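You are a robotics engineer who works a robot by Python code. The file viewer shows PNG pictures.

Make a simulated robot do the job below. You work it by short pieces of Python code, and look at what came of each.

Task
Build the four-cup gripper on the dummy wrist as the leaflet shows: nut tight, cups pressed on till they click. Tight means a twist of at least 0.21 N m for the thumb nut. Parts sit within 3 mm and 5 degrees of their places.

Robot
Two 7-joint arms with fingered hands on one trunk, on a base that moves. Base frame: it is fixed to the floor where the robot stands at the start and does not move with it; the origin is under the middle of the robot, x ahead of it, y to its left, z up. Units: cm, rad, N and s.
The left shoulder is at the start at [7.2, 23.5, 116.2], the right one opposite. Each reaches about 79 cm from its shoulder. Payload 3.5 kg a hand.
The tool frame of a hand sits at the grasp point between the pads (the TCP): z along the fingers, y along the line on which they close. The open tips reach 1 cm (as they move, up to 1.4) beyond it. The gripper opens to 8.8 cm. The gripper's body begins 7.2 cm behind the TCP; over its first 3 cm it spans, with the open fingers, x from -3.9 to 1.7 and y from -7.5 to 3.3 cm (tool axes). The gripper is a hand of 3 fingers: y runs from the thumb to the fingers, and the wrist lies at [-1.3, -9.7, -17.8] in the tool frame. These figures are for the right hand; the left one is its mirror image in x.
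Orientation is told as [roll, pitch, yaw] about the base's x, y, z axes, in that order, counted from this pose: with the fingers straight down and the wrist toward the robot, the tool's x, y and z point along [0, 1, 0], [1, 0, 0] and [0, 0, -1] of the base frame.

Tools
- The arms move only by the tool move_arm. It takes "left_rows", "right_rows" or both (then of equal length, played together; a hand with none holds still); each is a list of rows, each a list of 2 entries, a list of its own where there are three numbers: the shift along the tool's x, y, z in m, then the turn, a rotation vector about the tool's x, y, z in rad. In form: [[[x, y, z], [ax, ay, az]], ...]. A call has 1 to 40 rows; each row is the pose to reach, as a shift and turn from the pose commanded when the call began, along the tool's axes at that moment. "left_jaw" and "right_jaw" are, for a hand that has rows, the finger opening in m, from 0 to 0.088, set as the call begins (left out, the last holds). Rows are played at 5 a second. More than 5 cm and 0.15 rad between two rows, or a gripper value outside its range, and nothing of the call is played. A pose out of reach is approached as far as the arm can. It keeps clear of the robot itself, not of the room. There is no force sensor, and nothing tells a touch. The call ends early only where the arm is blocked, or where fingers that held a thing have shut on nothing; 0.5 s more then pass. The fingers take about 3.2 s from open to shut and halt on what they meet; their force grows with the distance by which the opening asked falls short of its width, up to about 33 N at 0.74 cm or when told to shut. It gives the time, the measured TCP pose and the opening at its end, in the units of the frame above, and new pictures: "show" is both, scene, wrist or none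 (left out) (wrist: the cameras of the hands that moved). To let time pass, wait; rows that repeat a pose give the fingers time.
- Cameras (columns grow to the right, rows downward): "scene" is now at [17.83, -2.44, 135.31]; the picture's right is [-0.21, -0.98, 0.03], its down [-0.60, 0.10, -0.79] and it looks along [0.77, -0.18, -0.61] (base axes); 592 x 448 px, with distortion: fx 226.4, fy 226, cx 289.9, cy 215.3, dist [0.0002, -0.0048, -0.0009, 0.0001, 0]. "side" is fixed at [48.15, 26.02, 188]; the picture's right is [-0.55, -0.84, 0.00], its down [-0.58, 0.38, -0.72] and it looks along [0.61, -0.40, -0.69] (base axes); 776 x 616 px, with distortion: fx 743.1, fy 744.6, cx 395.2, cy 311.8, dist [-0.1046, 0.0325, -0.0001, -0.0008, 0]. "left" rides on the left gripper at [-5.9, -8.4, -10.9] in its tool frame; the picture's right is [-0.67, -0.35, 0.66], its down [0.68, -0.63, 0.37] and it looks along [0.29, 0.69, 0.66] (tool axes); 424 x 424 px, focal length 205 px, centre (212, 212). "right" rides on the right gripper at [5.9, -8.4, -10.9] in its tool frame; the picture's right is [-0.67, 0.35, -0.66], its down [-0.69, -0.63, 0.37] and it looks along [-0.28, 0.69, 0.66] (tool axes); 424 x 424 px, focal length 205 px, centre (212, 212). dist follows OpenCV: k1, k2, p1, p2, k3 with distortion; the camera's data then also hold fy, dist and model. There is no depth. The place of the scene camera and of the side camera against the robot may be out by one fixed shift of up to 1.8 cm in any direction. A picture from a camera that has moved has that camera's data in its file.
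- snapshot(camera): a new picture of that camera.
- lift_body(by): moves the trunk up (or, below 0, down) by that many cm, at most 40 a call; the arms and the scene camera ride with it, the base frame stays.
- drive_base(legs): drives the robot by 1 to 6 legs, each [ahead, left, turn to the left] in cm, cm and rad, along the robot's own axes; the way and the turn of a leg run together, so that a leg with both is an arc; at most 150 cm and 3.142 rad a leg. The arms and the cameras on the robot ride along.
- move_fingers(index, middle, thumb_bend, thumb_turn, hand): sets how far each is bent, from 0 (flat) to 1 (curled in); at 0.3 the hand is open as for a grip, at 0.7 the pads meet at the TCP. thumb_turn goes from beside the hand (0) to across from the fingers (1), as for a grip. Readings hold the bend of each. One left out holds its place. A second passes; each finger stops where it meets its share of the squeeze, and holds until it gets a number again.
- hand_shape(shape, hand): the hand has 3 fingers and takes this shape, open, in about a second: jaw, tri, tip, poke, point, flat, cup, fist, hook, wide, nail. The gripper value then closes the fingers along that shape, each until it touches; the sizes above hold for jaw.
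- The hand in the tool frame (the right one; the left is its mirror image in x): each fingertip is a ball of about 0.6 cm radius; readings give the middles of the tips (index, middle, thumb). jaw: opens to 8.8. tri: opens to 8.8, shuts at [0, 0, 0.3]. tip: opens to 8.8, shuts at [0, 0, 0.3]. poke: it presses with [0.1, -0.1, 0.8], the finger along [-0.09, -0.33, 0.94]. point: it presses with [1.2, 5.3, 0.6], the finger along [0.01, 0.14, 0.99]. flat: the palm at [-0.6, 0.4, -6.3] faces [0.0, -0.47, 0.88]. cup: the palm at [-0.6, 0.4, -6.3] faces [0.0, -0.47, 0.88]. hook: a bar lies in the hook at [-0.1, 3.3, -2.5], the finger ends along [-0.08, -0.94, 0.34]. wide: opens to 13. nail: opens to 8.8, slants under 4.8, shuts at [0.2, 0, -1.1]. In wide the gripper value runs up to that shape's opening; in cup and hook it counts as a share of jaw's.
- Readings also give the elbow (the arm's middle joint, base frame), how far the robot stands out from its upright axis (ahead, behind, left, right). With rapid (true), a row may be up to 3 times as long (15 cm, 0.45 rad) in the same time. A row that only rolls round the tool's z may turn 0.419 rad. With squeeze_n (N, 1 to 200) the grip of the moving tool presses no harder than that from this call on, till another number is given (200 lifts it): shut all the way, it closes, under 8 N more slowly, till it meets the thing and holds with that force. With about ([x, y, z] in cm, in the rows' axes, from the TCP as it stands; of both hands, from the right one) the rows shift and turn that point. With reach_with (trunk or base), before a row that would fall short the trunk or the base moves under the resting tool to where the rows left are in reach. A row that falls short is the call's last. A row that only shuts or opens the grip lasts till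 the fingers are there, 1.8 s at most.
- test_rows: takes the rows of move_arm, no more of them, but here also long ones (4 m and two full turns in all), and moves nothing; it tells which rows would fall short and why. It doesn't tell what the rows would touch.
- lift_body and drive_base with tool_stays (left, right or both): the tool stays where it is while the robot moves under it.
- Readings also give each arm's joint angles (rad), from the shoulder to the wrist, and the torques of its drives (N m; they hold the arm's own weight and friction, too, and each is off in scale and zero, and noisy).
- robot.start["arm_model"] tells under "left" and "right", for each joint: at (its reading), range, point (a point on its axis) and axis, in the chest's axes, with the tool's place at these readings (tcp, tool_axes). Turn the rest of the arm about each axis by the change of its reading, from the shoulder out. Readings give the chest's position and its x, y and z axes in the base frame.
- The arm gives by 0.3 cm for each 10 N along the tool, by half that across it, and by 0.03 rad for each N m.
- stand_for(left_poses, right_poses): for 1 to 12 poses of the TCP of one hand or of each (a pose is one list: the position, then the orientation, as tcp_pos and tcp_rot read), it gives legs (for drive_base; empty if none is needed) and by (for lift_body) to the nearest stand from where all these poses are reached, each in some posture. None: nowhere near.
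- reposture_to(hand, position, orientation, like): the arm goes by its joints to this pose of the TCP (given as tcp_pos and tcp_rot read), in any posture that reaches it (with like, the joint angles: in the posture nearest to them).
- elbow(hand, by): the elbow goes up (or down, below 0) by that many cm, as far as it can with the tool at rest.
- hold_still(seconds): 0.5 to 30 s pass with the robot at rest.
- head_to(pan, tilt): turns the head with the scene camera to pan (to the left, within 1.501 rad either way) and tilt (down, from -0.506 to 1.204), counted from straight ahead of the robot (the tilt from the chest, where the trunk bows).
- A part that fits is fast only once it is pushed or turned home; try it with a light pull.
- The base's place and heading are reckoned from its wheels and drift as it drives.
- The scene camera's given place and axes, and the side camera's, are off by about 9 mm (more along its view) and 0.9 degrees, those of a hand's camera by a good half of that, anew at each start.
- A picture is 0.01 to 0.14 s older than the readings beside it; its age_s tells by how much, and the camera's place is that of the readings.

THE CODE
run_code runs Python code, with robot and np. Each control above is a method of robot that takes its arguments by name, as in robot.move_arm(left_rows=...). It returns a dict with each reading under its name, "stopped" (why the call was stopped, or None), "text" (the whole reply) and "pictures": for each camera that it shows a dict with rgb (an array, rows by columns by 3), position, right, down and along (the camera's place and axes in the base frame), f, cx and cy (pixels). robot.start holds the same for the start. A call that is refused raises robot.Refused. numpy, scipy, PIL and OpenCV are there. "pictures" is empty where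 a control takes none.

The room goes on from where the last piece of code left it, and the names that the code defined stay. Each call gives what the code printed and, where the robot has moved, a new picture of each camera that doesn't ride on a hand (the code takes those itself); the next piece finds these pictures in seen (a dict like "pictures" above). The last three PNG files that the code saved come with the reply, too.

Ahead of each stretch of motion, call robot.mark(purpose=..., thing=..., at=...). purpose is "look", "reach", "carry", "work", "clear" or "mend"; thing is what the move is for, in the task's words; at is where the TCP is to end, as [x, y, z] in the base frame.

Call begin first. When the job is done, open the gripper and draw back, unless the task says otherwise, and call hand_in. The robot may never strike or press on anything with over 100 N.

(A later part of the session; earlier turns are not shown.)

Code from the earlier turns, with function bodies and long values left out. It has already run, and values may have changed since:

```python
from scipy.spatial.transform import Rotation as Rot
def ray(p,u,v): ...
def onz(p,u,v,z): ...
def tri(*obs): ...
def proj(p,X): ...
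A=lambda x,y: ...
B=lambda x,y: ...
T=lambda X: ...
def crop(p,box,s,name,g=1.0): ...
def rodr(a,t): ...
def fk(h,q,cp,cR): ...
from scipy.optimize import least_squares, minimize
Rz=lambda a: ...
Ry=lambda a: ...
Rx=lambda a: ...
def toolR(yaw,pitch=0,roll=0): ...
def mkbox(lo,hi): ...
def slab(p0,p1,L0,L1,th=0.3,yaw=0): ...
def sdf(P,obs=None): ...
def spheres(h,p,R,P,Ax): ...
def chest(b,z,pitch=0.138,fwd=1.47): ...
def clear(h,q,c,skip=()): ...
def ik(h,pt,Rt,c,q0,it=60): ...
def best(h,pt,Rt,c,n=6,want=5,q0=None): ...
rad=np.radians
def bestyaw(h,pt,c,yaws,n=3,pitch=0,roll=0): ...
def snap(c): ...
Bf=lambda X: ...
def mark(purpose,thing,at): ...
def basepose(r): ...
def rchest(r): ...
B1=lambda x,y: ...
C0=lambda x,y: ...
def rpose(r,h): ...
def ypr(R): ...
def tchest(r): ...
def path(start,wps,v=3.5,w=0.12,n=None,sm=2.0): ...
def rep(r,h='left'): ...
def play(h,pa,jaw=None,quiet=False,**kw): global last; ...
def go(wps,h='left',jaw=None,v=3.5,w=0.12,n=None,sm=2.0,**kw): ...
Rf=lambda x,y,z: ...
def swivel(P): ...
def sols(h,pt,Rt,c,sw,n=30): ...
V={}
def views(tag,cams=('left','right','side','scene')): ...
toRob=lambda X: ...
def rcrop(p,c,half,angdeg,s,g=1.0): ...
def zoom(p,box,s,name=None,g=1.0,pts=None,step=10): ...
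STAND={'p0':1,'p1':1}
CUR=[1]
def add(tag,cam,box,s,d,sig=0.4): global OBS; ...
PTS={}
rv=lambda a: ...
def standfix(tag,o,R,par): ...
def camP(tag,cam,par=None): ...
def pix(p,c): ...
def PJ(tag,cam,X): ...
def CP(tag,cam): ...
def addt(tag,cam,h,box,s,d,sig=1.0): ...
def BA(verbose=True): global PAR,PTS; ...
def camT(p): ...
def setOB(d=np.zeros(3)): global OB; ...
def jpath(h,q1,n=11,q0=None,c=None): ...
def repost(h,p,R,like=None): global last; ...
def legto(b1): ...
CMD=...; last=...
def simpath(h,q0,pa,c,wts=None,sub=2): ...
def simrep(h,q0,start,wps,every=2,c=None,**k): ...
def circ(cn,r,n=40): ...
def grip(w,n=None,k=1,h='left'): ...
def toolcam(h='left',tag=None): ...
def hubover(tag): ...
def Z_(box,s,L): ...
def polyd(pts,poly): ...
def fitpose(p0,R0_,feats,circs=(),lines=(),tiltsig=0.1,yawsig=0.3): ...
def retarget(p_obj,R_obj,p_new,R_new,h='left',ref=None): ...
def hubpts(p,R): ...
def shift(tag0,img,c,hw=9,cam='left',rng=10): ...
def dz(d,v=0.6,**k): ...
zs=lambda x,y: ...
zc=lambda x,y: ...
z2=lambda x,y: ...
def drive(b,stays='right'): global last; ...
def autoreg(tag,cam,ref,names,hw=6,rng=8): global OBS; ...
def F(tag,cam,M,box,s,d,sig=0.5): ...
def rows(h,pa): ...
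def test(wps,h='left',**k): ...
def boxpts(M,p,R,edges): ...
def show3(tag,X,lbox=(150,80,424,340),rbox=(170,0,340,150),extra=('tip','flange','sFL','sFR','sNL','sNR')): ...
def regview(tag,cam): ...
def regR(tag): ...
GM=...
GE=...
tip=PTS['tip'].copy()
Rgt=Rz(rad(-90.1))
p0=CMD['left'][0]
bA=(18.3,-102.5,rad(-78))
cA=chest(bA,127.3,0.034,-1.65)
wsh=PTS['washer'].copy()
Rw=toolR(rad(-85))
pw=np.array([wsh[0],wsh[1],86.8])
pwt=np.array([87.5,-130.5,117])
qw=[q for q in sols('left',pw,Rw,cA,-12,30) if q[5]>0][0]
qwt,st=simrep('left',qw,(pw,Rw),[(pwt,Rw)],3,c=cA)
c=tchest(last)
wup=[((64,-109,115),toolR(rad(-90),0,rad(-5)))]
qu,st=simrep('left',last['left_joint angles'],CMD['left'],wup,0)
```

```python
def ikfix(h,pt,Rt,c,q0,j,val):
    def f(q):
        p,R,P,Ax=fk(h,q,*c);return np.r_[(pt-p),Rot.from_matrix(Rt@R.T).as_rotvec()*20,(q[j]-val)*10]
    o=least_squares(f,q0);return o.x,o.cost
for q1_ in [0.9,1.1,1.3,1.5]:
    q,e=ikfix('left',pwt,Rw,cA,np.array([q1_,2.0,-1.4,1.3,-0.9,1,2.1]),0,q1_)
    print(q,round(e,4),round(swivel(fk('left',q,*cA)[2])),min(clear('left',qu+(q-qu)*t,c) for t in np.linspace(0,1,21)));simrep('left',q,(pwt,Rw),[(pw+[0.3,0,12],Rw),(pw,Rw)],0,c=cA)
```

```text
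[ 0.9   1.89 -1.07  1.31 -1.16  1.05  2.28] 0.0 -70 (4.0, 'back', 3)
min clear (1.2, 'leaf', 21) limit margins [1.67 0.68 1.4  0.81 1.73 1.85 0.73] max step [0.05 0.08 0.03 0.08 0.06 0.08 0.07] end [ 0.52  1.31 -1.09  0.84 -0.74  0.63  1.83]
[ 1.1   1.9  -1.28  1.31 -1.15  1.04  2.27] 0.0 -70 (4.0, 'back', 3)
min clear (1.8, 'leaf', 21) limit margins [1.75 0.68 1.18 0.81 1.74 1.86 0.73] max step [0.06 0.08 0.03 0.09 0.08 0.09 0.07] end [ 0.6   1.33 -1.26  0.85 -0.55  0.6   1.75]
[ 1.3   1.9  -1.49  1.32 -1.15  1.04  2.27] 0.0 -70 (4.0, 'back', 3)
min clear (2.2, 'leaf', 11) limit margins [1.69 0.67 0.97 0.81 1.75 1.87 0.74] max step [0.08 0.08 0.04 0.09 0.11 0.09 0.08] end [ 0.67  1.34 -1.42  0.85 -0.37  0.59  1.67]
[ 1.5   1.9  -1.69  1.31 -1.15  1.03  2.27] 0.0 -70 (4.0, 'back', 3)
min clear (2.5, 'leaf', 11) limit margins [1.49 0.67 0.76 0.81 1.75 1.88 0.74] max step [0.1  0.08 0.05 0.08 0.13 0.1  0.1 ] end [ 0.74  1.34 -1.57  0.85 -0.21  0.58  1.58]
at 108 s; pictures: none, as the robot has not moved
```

```python
qwt,e=ikfix('left',pwt,Rw,cA,np.array([1.8,1.9,-2,1.3,-1.1,1,2.2]),0,1.8)
simrep('left',qwt,(pwt,Rw),[(pw+[0.3,0,12],Rw),(pw,Rw)],0,c=cA)
cl=min(clear('left',qu+(qwt-qu)*t,c) for t in np.linspace(0,1,21));print(cl)
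mark('reach','washer',pw)
go(wup,jaw=5.0)
p_,R_=fk('left',qwt,*c)[:2]
repost('left',p_,R_,like=qwt)
drive(bA)
v=views('p33');STAND['p33']=4;autoreg('p33','right','p7',['sNL','sNR','sFR','picL','lBL'])
zoom(v['left'],(220,180,424,400),5,'a.png',1.2,PJ('p33','left',[PTS[n] for n in ['washer','mFR','mNR','lbase']]))
```

```text
min clear (2.8, 'leaf', 12) limit margins [1.19 0.68 0.47 0.81 1.77 1.89 0.75] max step [0.13 0.08 0.07 0.08 0.17 0.1  0.11] end [ 0.83  1.34 -1.76  0.85 -0.    0.58  1.47]
(4.0, 'back', 3)
left t 110.3 stop None pos [  64.08 -109.1   114.87] ypr [-90.01   0.06  -5.04] err [ 0.08 -0.1  -0.13] open 4.86 bend [0.48, 0.48, 0.48, 1.0]
   q [ 0.71  2.   -0.76  2.18  2.17 -0.77  0.18] elbow [ 64.38 -71.31 139.43] chestz 127.35 clear (10.9, 'leaf', 7) tq [4.6, 8.04, 5.16, -0.89, 0.19, 0.33, 0.03]
left t 114.4 stop None pos [  90.25 -100.33  117.03] ypr [-70.3    0.11  -0.23] err [-0.06  0.05 -0.1 ] open 4.87 bend [0.48, 0.48, 0.48, 1.0]
   q [ 1.5   1.91 -1.69  1.33 -1.15  1.04  2.27] elbow [ 65.73 -72.59 137.6 ] chestz 127.43 clear (4.2, 'back', 3) tq [5.92, 3.3, 5.46, -1.06, 0.19, -0.16, 0.09]
None (np.float64(18.794362161896682), np.float64(-102.42923630940273), np.float64(-1.357987649123776))
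left t 117.8 stop None pos [  88.14 -130.04  116.94] ypr [-85.2    0.06  -0.17] err [0. 0. 0.] open 4.87 bend [0.48, 0.48, 0.48, 1.0]
   q [ 1.5   1.91 -1.69  1.33 -1.16  1.04  2.27] elbow [ 71.17 -97.22 137.53] chestz 127.44 clear (4.2, 'back', 18) tq [6.09, 3.41, 5.34, -0.98, 0.26, -0.23, 0.03]
right t 117.8 stop None pos [  31.98 -127.92   90.07] ypr [19.71 -0.34  0.06] err [0. 0. 0.] open 8.79 bend [0.3, 0.3, 0.3, 0.97]
   q [ 0.66  0.34 -1.08  1.85  1.33 -1.35 -0.01] elbow [  -5.5  -130.15  104.87] chestz 127.44 clear (7.4, 'wall', 18) tq [13.07, -0.2, 1.6, 6.03, 0.16, 0.17, 0.0]
lBL [-0.75  0.25] 0.98; sNL [-1.  0.] 0.96; sNR [-1.25  0.25] 0.81; sFR [-0.75 -0.25] 0.83; picL [-1.    0.25] 0.99;
at 118 s; pictures: scene, side, a.png
```

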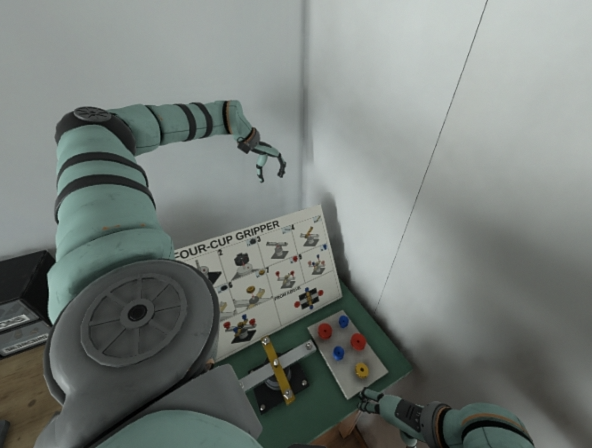

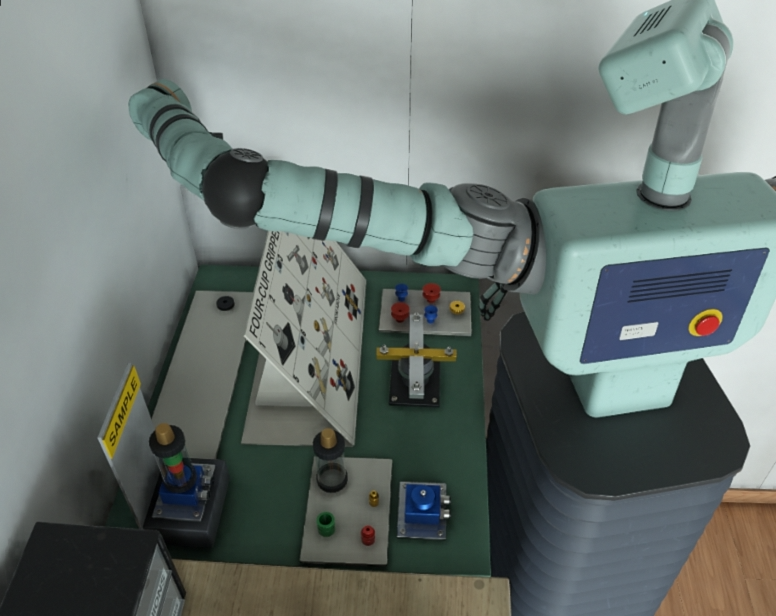

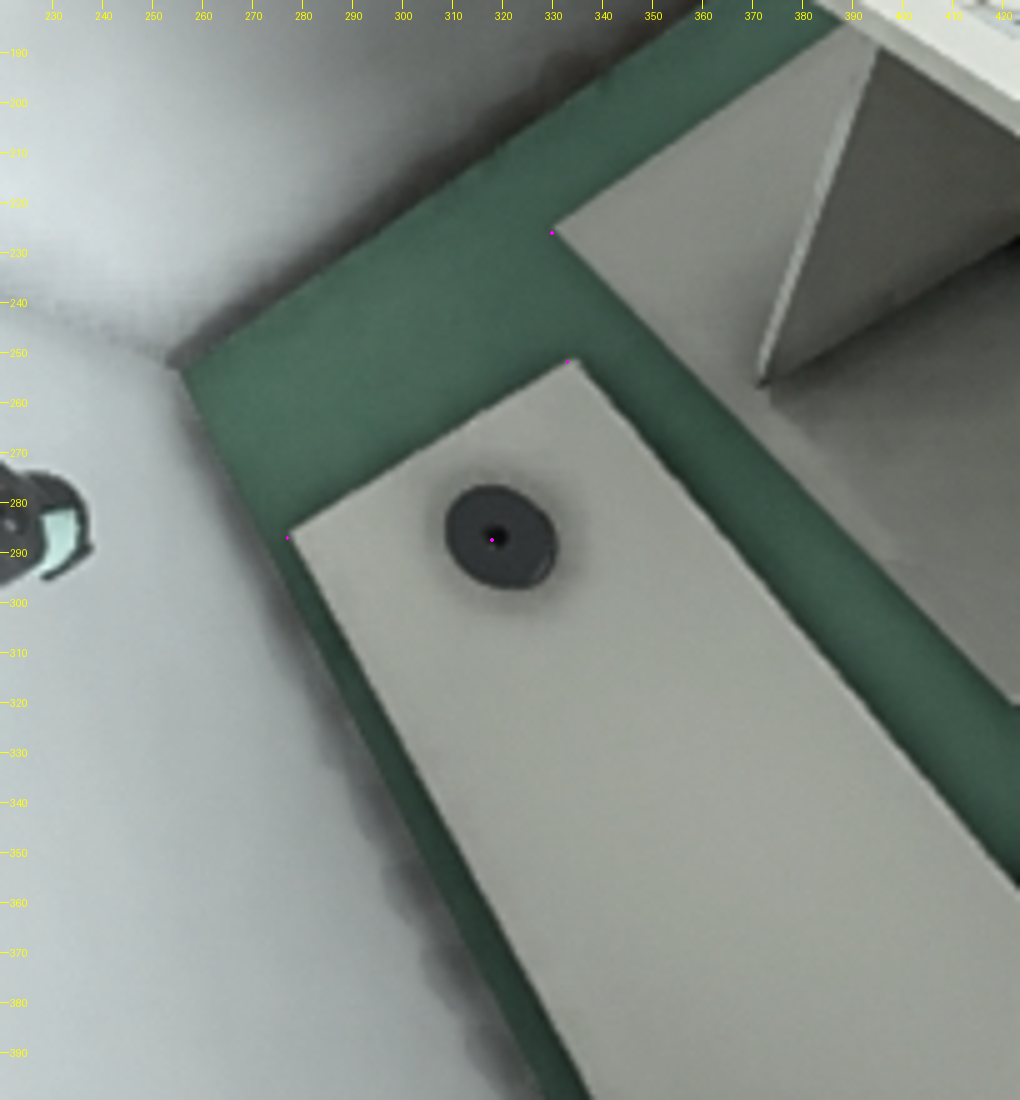

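```python
add('p33','left',(220,180),5,dict(washer=(496,536),mFR=(289,532),mNR=(574,358),lbase=(552,228),legR=(762,384)))
simrep('left',last['left_joint angles'],CMD['left'],[(pw+[0.3,0,12],Rw),(pw,Rw)],0)
go([(pw+[0.3,0,14],Rw),(pw+[0.1,0,7.5],Rw)])
simrep('left',last['left_joint angles'],CMD['left'],[(pw,Rw)],0)
v=views('p34');STAND['p34']=4
zoom(v['left'],(180,160,360,340),6,'a.png',1.3,PJ('p34','left',[PTS[n] for n in ['washer','mFR','mNR','lbase']]))
zoom(v['side'],(365,300,470,410),10,'b.png',1.3)
```

```text
min clear (3.1, 'leaf', 11) limit margins [1.49 0.67 0.76 0.86 1.75 1.88 0.74] max step [0.1  0.08 0.06 0.08 0.13 0.1  0.09] end [ 0.74  1.35 -1.56  0.9  -0.23  0.53  1.62]
left t 119.9 stop None pos [  88.45 -131.1    94.4 ] ypr [-85.2    0.    -0.29] err [-0.12  0.04  0.1 ] open 4.87 bend [0.48, 0.48, 0.48, 1.0]
   q [ 0.92  1.57 -1.66  1.14 -0.38  0.52  1.82] elbow [  72.82 -103.77  129.12] chestz 127.44 clear (3.8, 'back', 18) tq [7.17, 10.22, 3.99, -1.36, 0.27, -0.1, 0.04]
min clear (3.1, 'leaf', 11) limit margins [1.88 1.04 0.92 0.86 2.51 2.33 1.21] max step [0.07 0.07 0.04 0.08 0.05 0.01 0.06] end [ 0.73  1.35 -1.54  0.9  -0.26  0.53  1.64]
at 120 s; pictures: scene, side, a.png, b.png
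```

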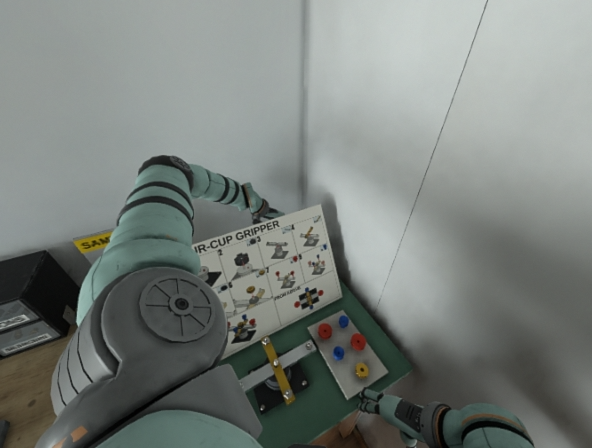

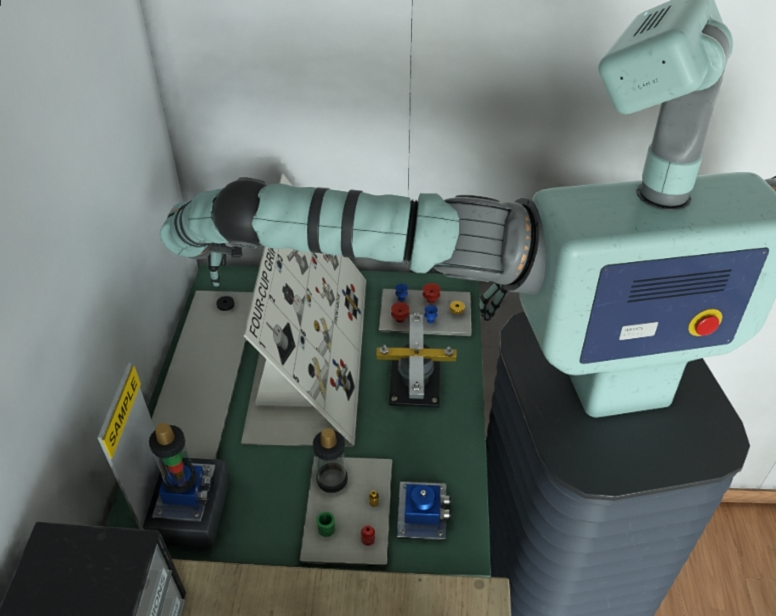

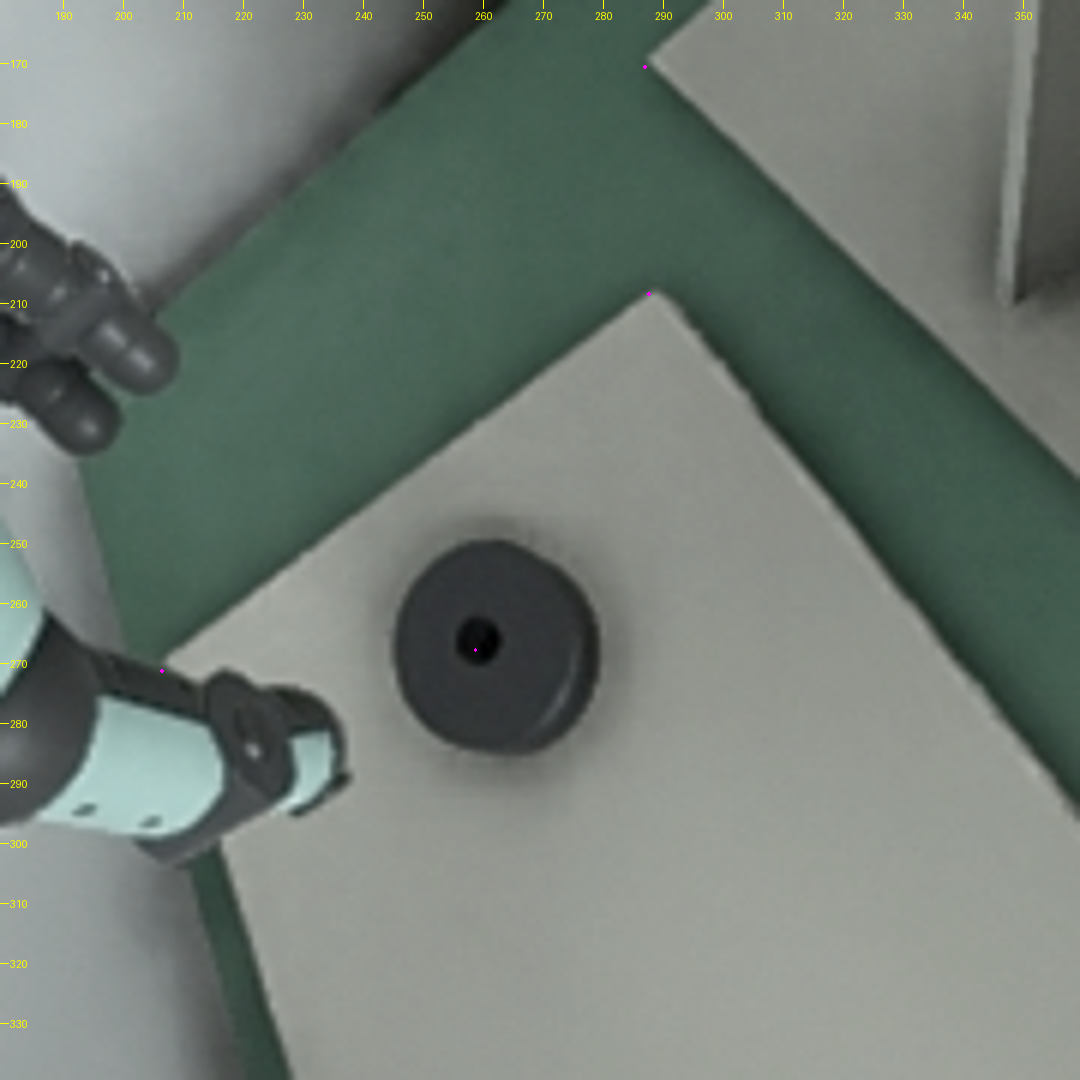

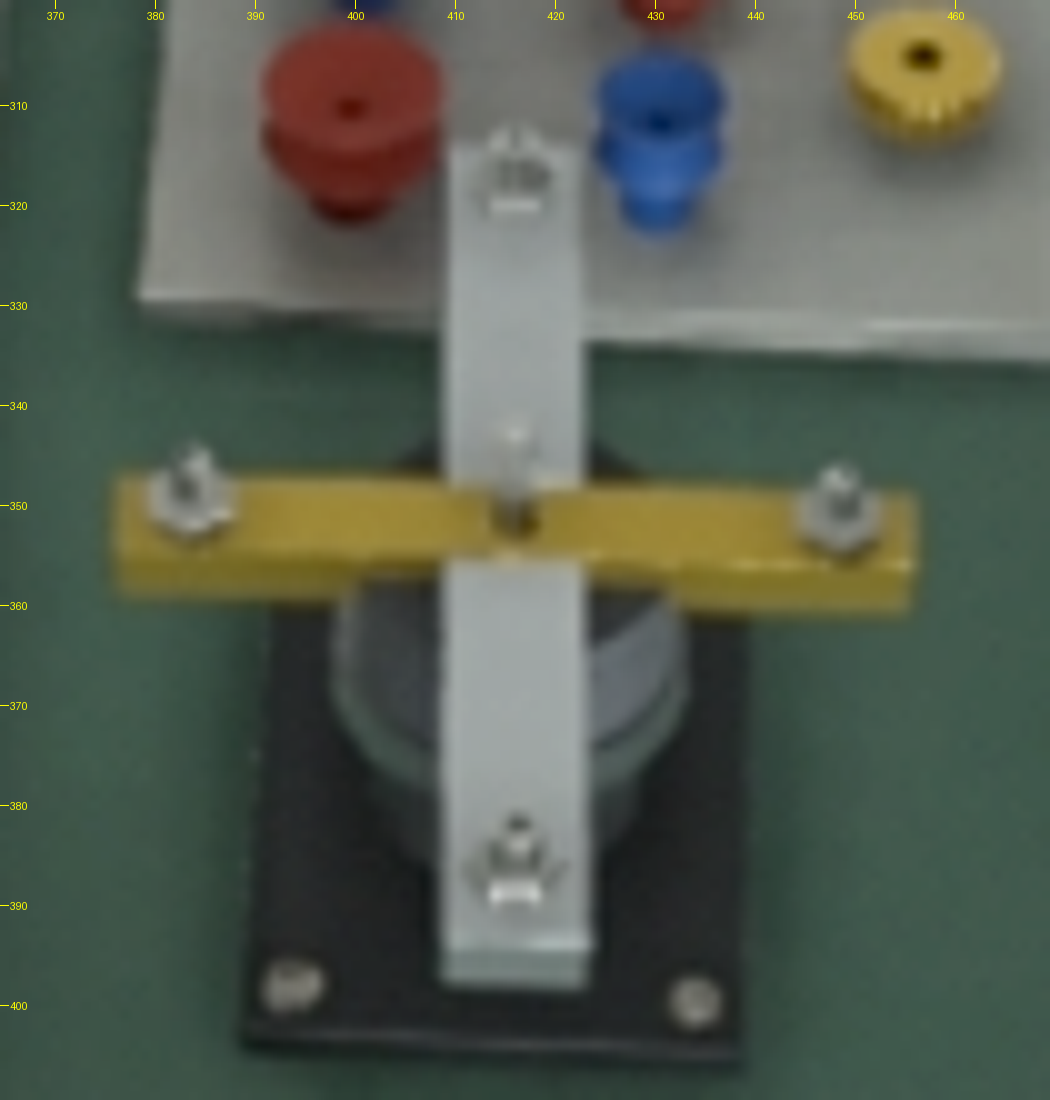

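```python
add('p34','left',(180,160),6,dict(washer=(478,640),mNR=(658,287),lbase=(648,58),legR=(1012,305)))
CUR[0]=4;BA(['washer','mFR','tip','flange','nut','redA','redB','blueA','blueB'])
wsh=PTS['washer'].copy();pw=np.array([wsh[0],wsh[1],PTS['mFR'][2]+0.82])-0.1*Rw[:,0]
go([(pw,Rw)],v=2.0)
v=views('p35',('left',));STAND['p35']=4
zoom(v['left'],(170,200,270,305),9,'a.png',1.5,PJ('p35','left',np.vstack([circ(wsh,1.62),circ([*wsh[:2],PTS['mFR'][2]],1.62),[wsh]])))
if not last['stopped']:
    grip(0,10,2)
    v=views('p36',('left',));STAND['p36']=4;zoom(v['left'],(170,200,270,305),9,'b.png',1.5)
```

```text
rms 0.26244934656566654 big [(('p0', 'side', 'backC'), array([1.77, 0.15])), (('p13', 'left', 'n2'), array([1.42, 0.09])), (('p2', 'right', 'tip'), array([1.31, 0.61])), (('p1', 'left', 'tool'), array([-2.64, -1.72]))]
('m', 'side') [-0.85 -0.55  0.36] [-0.11  0.89  0.3 ]
('m', 'scene') [-0.37  0.68  0.47] [-0.22  0.64 -0.16]
('m', 'left') [ 0.42 -0.13 -1.24] [-0.16 -0.03 -0.01]
('m', 'right') [ 0.56 -0.15 -0.29] [-0.1  -0.09  0.12]
('st', 1) [-0.17 -0.3  -0.01] [-0.31]
('st', 2) [-0.14  0.02 -0.  ] [-0.11]
('st', 3) [-0.13 -0.04 -0.  ] [-0.]
blueA [  46.98 -128.48   88.32] [0.09 0.12 0.09]
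blueB [  52.9  -134.59   88.27] [0.1  0.14 0.14]
flange [  49.69 -113.45   89.87] [0.1  0.11 0.08]
mFR [  95.41 -135.28   85.83] [0.1  0.11 0.1 ]
nut [  41.78 -131.44   87.5 ] [0.1  0.14 0.1 ]
redA [  46.91 -134.47   88.33] [0.09 0.14 0.11]
redB [  52.97 -128.54   88.35] [0.09 0.12 0.1 ]
tip [  49.68 -113.45   95.32] [0.1  0.11 0.09]
washer [  88.31 -131.23   86.73] [0.09 0.1  0.13]
left t 121.5 stop None pos [  88.17 -131.2    86.77] ypr [-85.2    0.    -0.29] err [-0.04  0.03  0.12] open 4.87 bend [0.48, 0.48, 0.48, 1.0]
   q [ 0.73  1.36 -1.53  0.92 -0.26  0.53  1.64] elbow [  72.32 -105.84  122.52] chestz 127.44 clear (3.2, 'leaf', 11) tq [7.13, 12.06, 3.03, -1.39, 0.23, -0.01, 0.12]
left t 123.1 stop None pos [  88.21 -131.2    86.79] ypr [-85.2    0.    -0.17] err [-0.    0.04  0.14] open 3.04 bend [0.56, 0.57, 0.56, 1.0]
   q [ 0.73  1.36 -1.53  0.92 -0.26  0.53  1.64] elbow [  72.07 -105.7   122.78] chestz 127.44 clear (3.3, 'leaf', 11) tq [7.55, 11.1, 3.08, -1.74, 0.19, 0.04, 0.06]
tips [[-0.47, 2.04, 0.43], [0.99, 2.09, 0.31], [-0.06, -2.13, 0.2]]
at 123 s; pictures: scene, side, a.png, b.png
```

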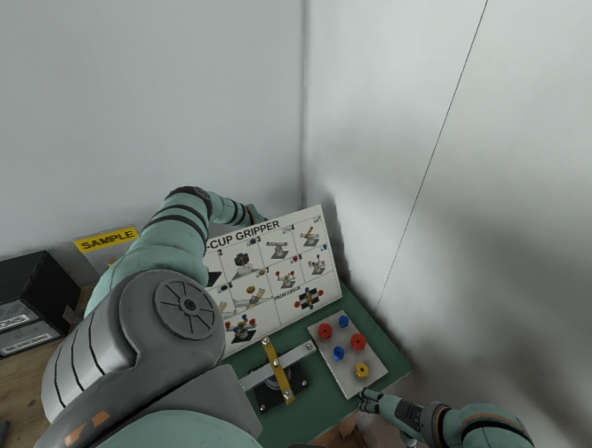

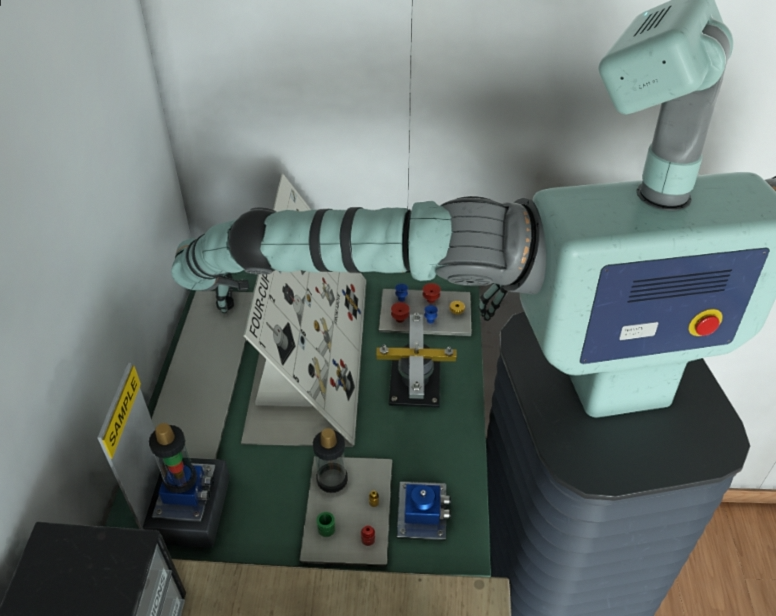

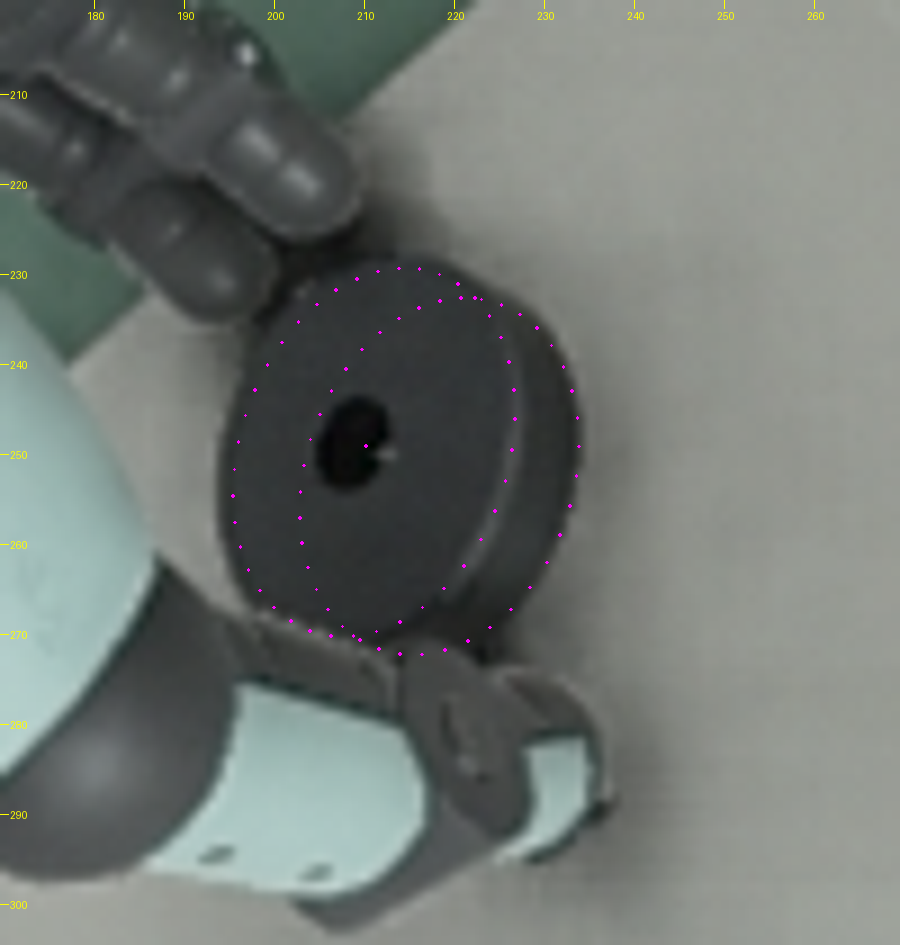

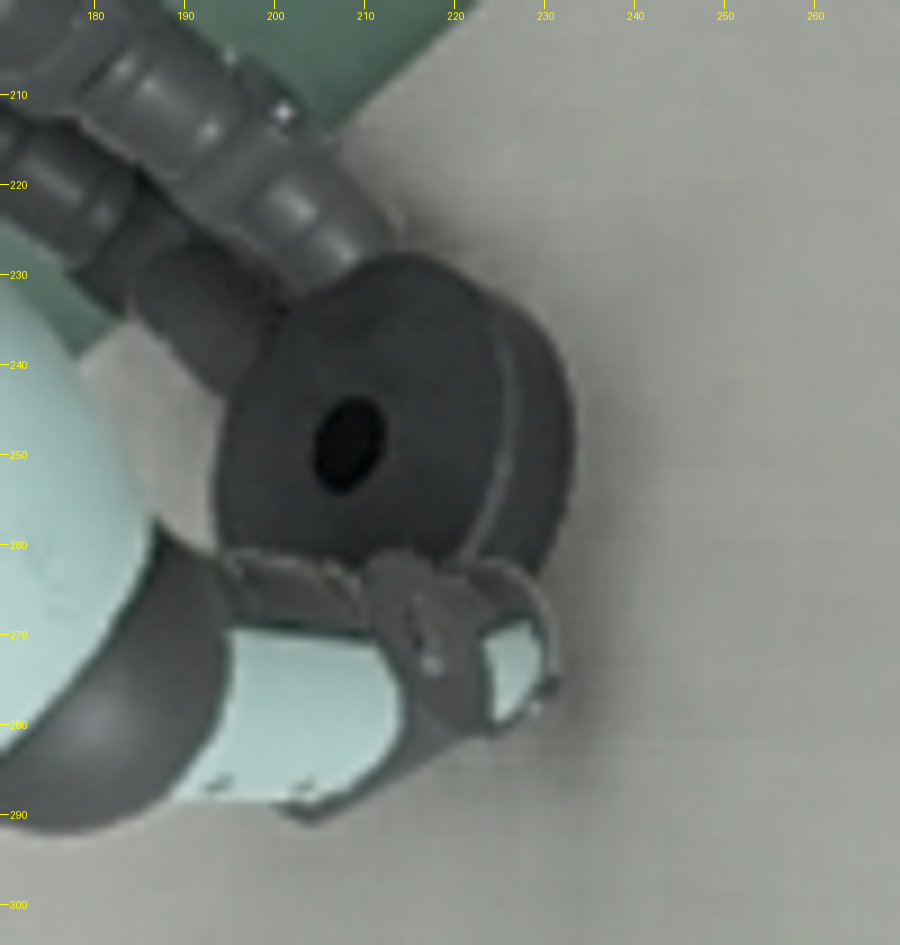

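```python
TC=toolcam();tip=PTS['tip'].copy()
w_t=onz(TC,*Z_((170,200),9,[(350,444)])[0],-0.08);print(w_t)
Rp=toolR(rad(-212));ppre=tip+[0,0,2.0]-Rp@w_t
w1=[(pw+[0.3,0,14],Rw)]
w2=[((87,-128.5,116),toolR(rad(-98))),((68,-120,116),toolR(rad(-155))),(ppre+[3,-0.5,6],toolR(rad(-204))),(ppre,Rp)]
simrep('left',last['left_joint angles'],CMD['left'],w1+w2+[(ppre-[0,0,3.4],None)],4);ok=test(w1+w2)
if ok:
    mark('carry','washer',ppre-[0,0,3.4])
    go(w1,v=3);s_,m=shift('p36',snap('left'),(210,246),14);print(s_,m)
    if np.linalg.norm(s_)<4 and m>0.7:
        go(w2)
v=views('p37');STAND['p37']=4;regR('p37')
def cyl(top,r,h): return np.vstack([circ(top,r,28),circ(np.array(top)-[0,0,h],r,28),[top]])
def show4(tag,X,lbox=(160,190,320,330),rbox=(205,10,305,110),sbox=(385,315,450,375)):
    X=np.vstack([X]+[PTS[n] for n in ('tip','sFL','sFR','sNL','sNR')]);v=V[tag]
    zoom(v['left'],lbox,7,'a.png',1.4,PJ(tag,'left',X));zoom(v['right'],rbox,10,'b.png',1.3,PJ(tag,'right',X));zoom(v['side'],sbox,14,'c.png',1.3,PJ(tag,'side',X))
show4('p37',cyl(tip+[0,0,2.0],1.7,1.0))
```

```text
[ 0.07  0.09 -0.08]
0 [  88.24 -131.24   88.02] -85 [ 0.76  1.39 -1.56  0.96 -0.27  0.51  1.68] [  72.69 -105.56  123.62] (3.8, 'leaf', 12)
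4 [  88.4  -131.06  101.01] -85 [ 1.13  1.69 -1.77  1.25 -0.59  0.59  2.  ] [  72.98 -101.99  132.94] (3.5, 'leaf', 0)
8 [  87.02 -128.75  114.19] -97 [ 1.39  1.9  -1.68  1.32 -0.96  1.05  1.94] [ 71.84 -97.1  137.03] (3.4, 'back', 18)
12 [  79.09 -124.96  116.  ] -122 [ 1.43  2.04 -1.64  1.57 -0.99  1.28  1.58] [ 70.67 -92.99 137.99] (6.4, 'leaf', 7)
16 [  70.13 -120.95  115.98] -149 [ 1.45  2.14 -1.61  1.86 -1.05  1.47  1.28] [ 69.58 -90.26 138.39] (7.3, 'leaf', 9)
20 [  61.64 -117.47  110.66] -175 [ 1.41  2.12 -1.68  2.15 -1.11  1.43  1.03] [ 69.92 -90.98 138.22] (8.5, 'leaf', 8)
24 [  53.37 -114.22  103.49] 158 [ 1.32  1.9  -1.77  2.38 -1.29  1.24  0.99] [ 71.96 -96.92 136.52] (8.8, 'leaf', 0)
28 [  49.79 -113.44   93.84] 148 [ 1.15  1.56 -1.88  2.31 -1.47  0.96  1.11] [  72.94 -105.16  130.93] (6.8, 'leaf', 0)
min clear (3.4, 'back', 18) limit margins [1.52 0.41 0.69 0.11 1.39 1.37 1.  ] max step [0.11 0.12 0.06 0.09 0.11 0.12 0.1 ] end [ 1.15  1.56 -1.88  2.31 -1.47  0.96  1.11]
every row is in reach
left t 125.0 stop None pos [  88.4  -131.29  100.66] ypr [-85.08   0.06  -0.11] err [-0.11 -0.06  0.01] open 3.0 bend [0.57, 0.57, 0.56, 1.0]
   q [ 1.12  1.69 -1.75  1.24 -0.59  0.59  2.01] elbow [  72.68 -102.17  132.78] chestz 127.44 clear (3.6, 'leaf', 0) tq [6.96, 7.66, 4.42, -1.83, 0.26, -0.02, 0.07]
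[0.25 1.75] 0.82
left t 130.7 stop None pos [  49.69 -113.68   97.33] ypr [148.41  -0.23   0.17] err [-0.11 -0.24  0.09] open 3.0 bend [0.57, 0.57, 0.56, 1.0]
   q [ 1.25  1.65 -1.88  2.39 -1.43  1.03  1.09] elbow [  72.25 -103.27  133.26] chestz 127.42 clear (8.8, 'leaf', 0) tq [5.36, 3.99, 3.08, 1.55, 0.27, 0.11, 0.08]
lBL [-0.75  0.5 ] 0.99; sNL [-1.  0.] 0.98; sNR [-1.25  0.  ] 0.9; sFR [-0.75 -0.25] 0.83; picL [-1.   0.5] 0.99; 
reg p37 right 0.3 [-0.17  0.1  -0.02 -0.08 -0.09 -0.49]
at 131 s; pictures: scene, side, a.png, b.png, c.png
```

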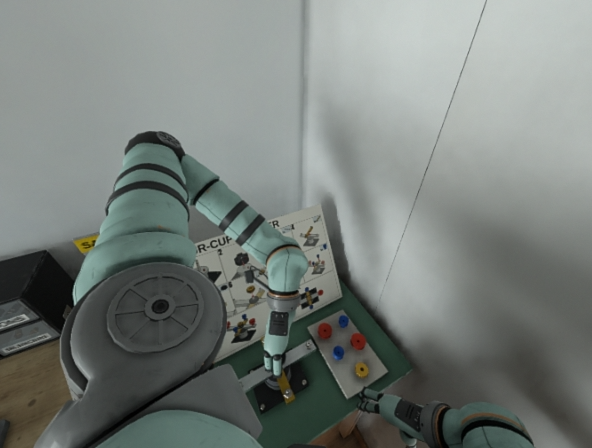

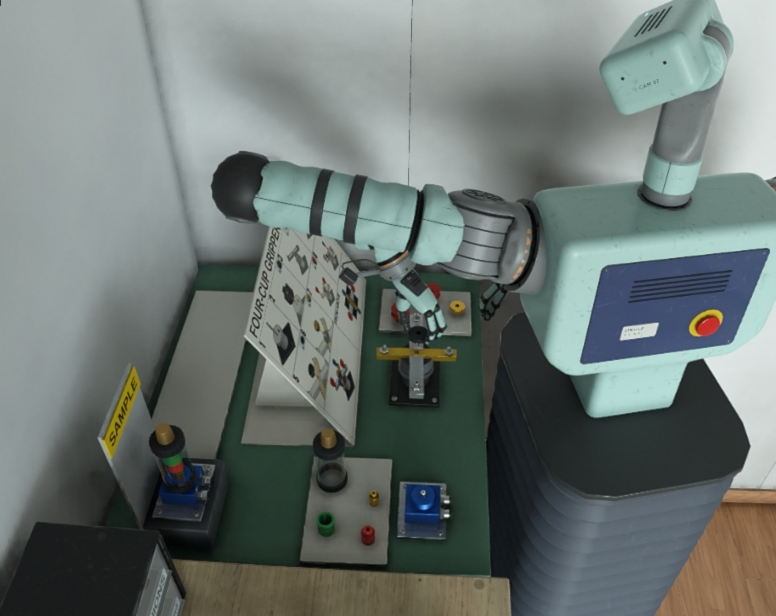

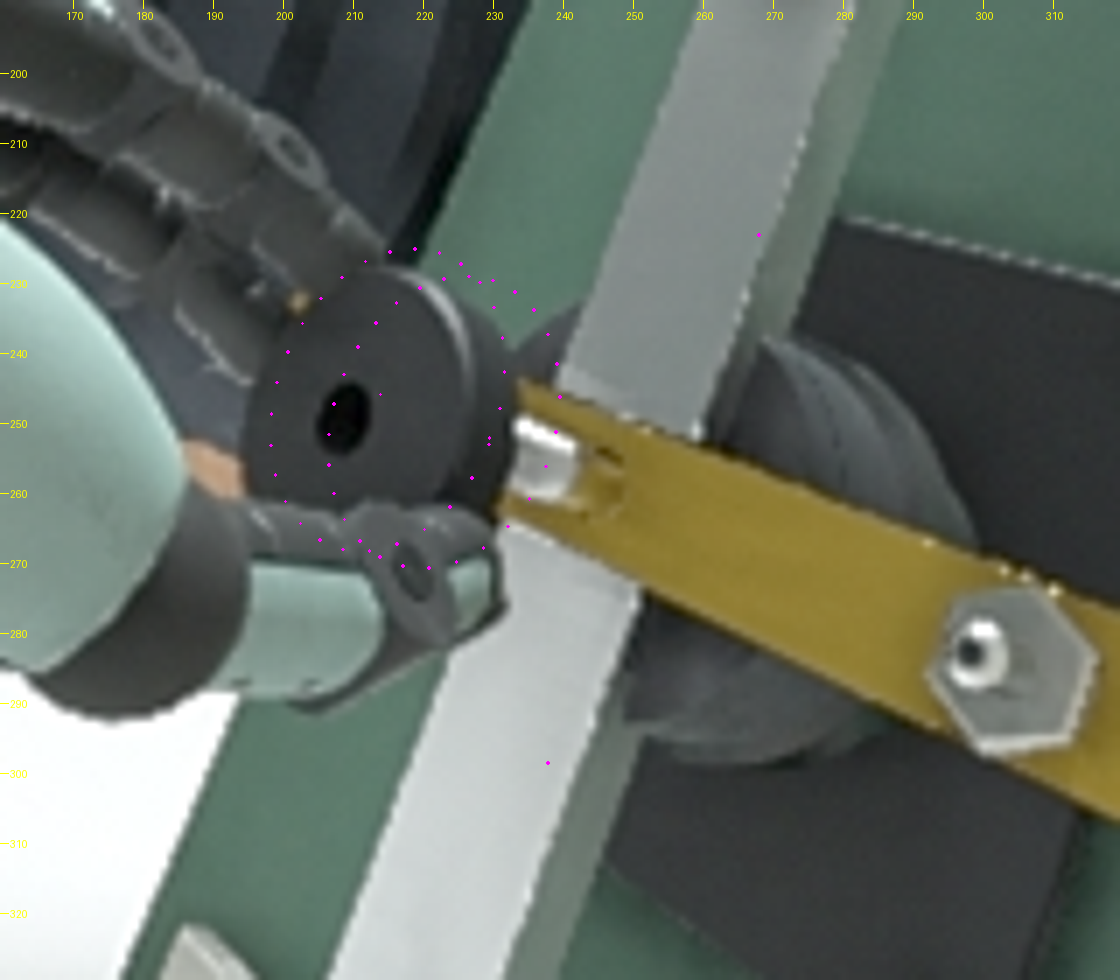

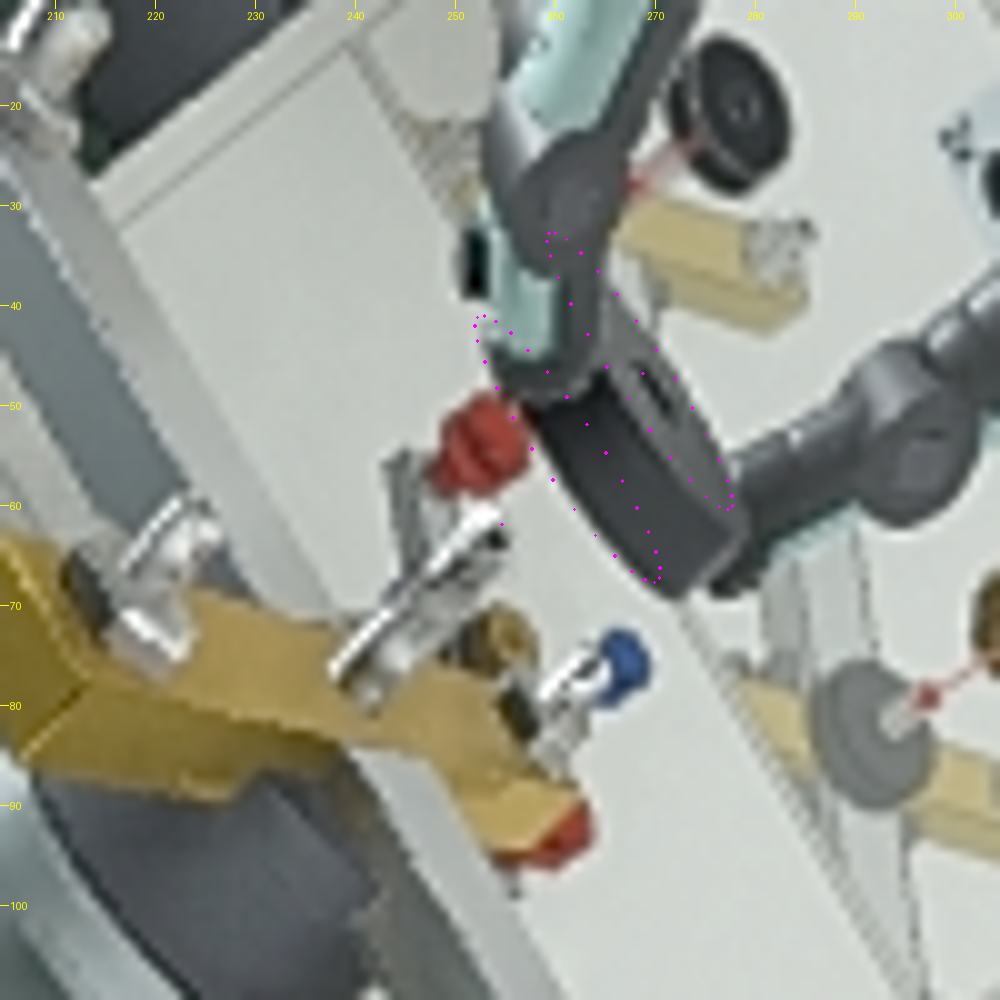

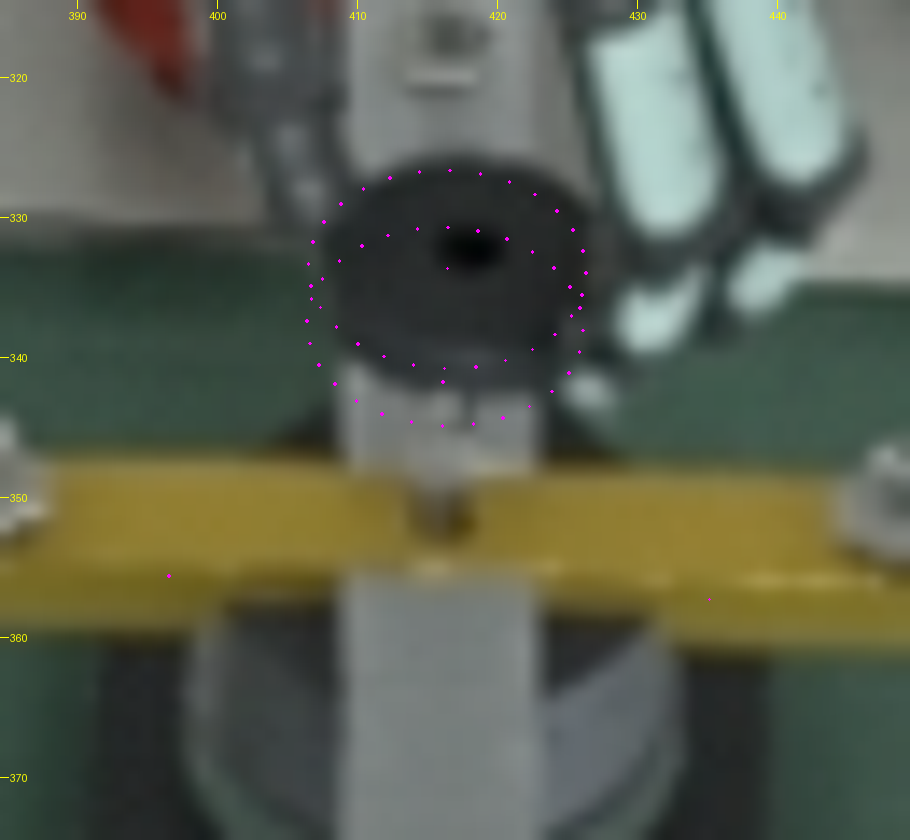

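```python
import inspect
views('p38');STAND['p38']=4
regR('p38')
ob=[(CP('p37','left'),*Z_((160,190),7,[(344,418)])[0]),(CP('p37','right'),*Z_((205,10),10,[(657,395)])[0]),(CP('p37','side'),*Z_((385,315),14,[(472,249)])[0])]
x,e=tri(*ob);print(x,e)
for i in range(3):
    print(tri(*[ob[j] for j in range(3) if j!=i]))
show4('p38',np.vstack([cyl(x,1.7,1.0),circ(x,0.45,12)]))
print(CMD['left'][0],rpose(last,'left')[0])
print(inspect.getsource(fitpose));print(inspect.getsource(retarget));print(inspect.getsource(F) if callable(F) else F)
```

```text
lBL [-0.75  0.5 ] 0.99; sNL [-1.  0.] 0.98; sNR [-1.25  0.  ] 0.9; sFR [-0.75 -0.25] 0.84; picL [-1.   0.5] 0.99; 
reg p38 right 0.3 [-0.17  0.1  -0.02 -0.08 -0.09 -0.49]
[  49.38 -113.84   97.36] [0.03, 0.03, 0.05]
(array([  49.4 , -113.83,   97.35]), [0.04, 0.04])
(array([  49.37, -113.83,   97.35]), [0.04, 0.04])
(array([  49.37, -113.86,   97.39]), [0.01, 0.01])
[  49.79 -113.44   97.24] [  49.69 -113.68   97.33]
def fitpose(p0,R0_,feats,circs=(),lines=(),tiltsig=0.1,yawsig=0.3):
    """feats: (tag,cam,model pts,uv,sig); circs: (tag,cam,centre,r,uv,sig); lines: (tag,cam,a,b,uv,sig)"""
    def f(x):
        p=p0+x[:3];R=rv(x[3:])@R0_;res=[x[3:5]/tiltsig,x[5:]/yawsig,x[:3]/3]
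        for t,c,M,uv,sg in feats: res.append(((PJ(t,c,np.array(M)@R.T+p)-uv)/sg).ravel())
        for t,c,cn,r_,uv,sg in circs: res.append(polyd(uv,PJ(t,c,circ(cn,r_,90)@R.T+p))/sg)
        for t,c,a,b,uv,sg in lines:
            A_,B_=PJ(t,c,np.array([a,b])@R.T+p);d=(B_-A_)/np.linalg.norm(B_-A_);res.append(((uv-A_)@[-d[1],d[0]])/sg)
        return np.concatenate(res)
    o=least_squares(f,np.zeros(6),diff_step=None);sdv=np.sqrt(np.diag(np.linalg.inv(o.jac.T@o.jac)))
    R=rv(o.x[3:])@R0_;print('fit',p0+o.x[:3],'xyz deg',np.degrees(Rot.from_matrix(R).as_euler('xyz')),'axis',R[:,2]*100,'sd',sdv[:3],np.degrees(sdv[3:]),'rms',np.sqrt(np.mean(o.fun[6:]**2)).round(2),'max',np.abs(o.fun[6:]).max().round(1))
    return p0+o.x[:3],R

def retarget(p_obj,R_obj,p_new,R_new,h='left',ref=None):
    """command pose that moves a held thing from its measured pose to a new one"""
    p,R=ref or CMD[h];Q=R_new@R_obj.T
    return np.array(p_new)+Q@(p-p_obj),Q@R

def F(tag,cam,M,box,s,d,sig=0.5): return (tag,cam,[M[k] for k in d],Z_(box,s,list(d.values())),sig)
at 131 s; pictures: a.png, b.png, c.png
```

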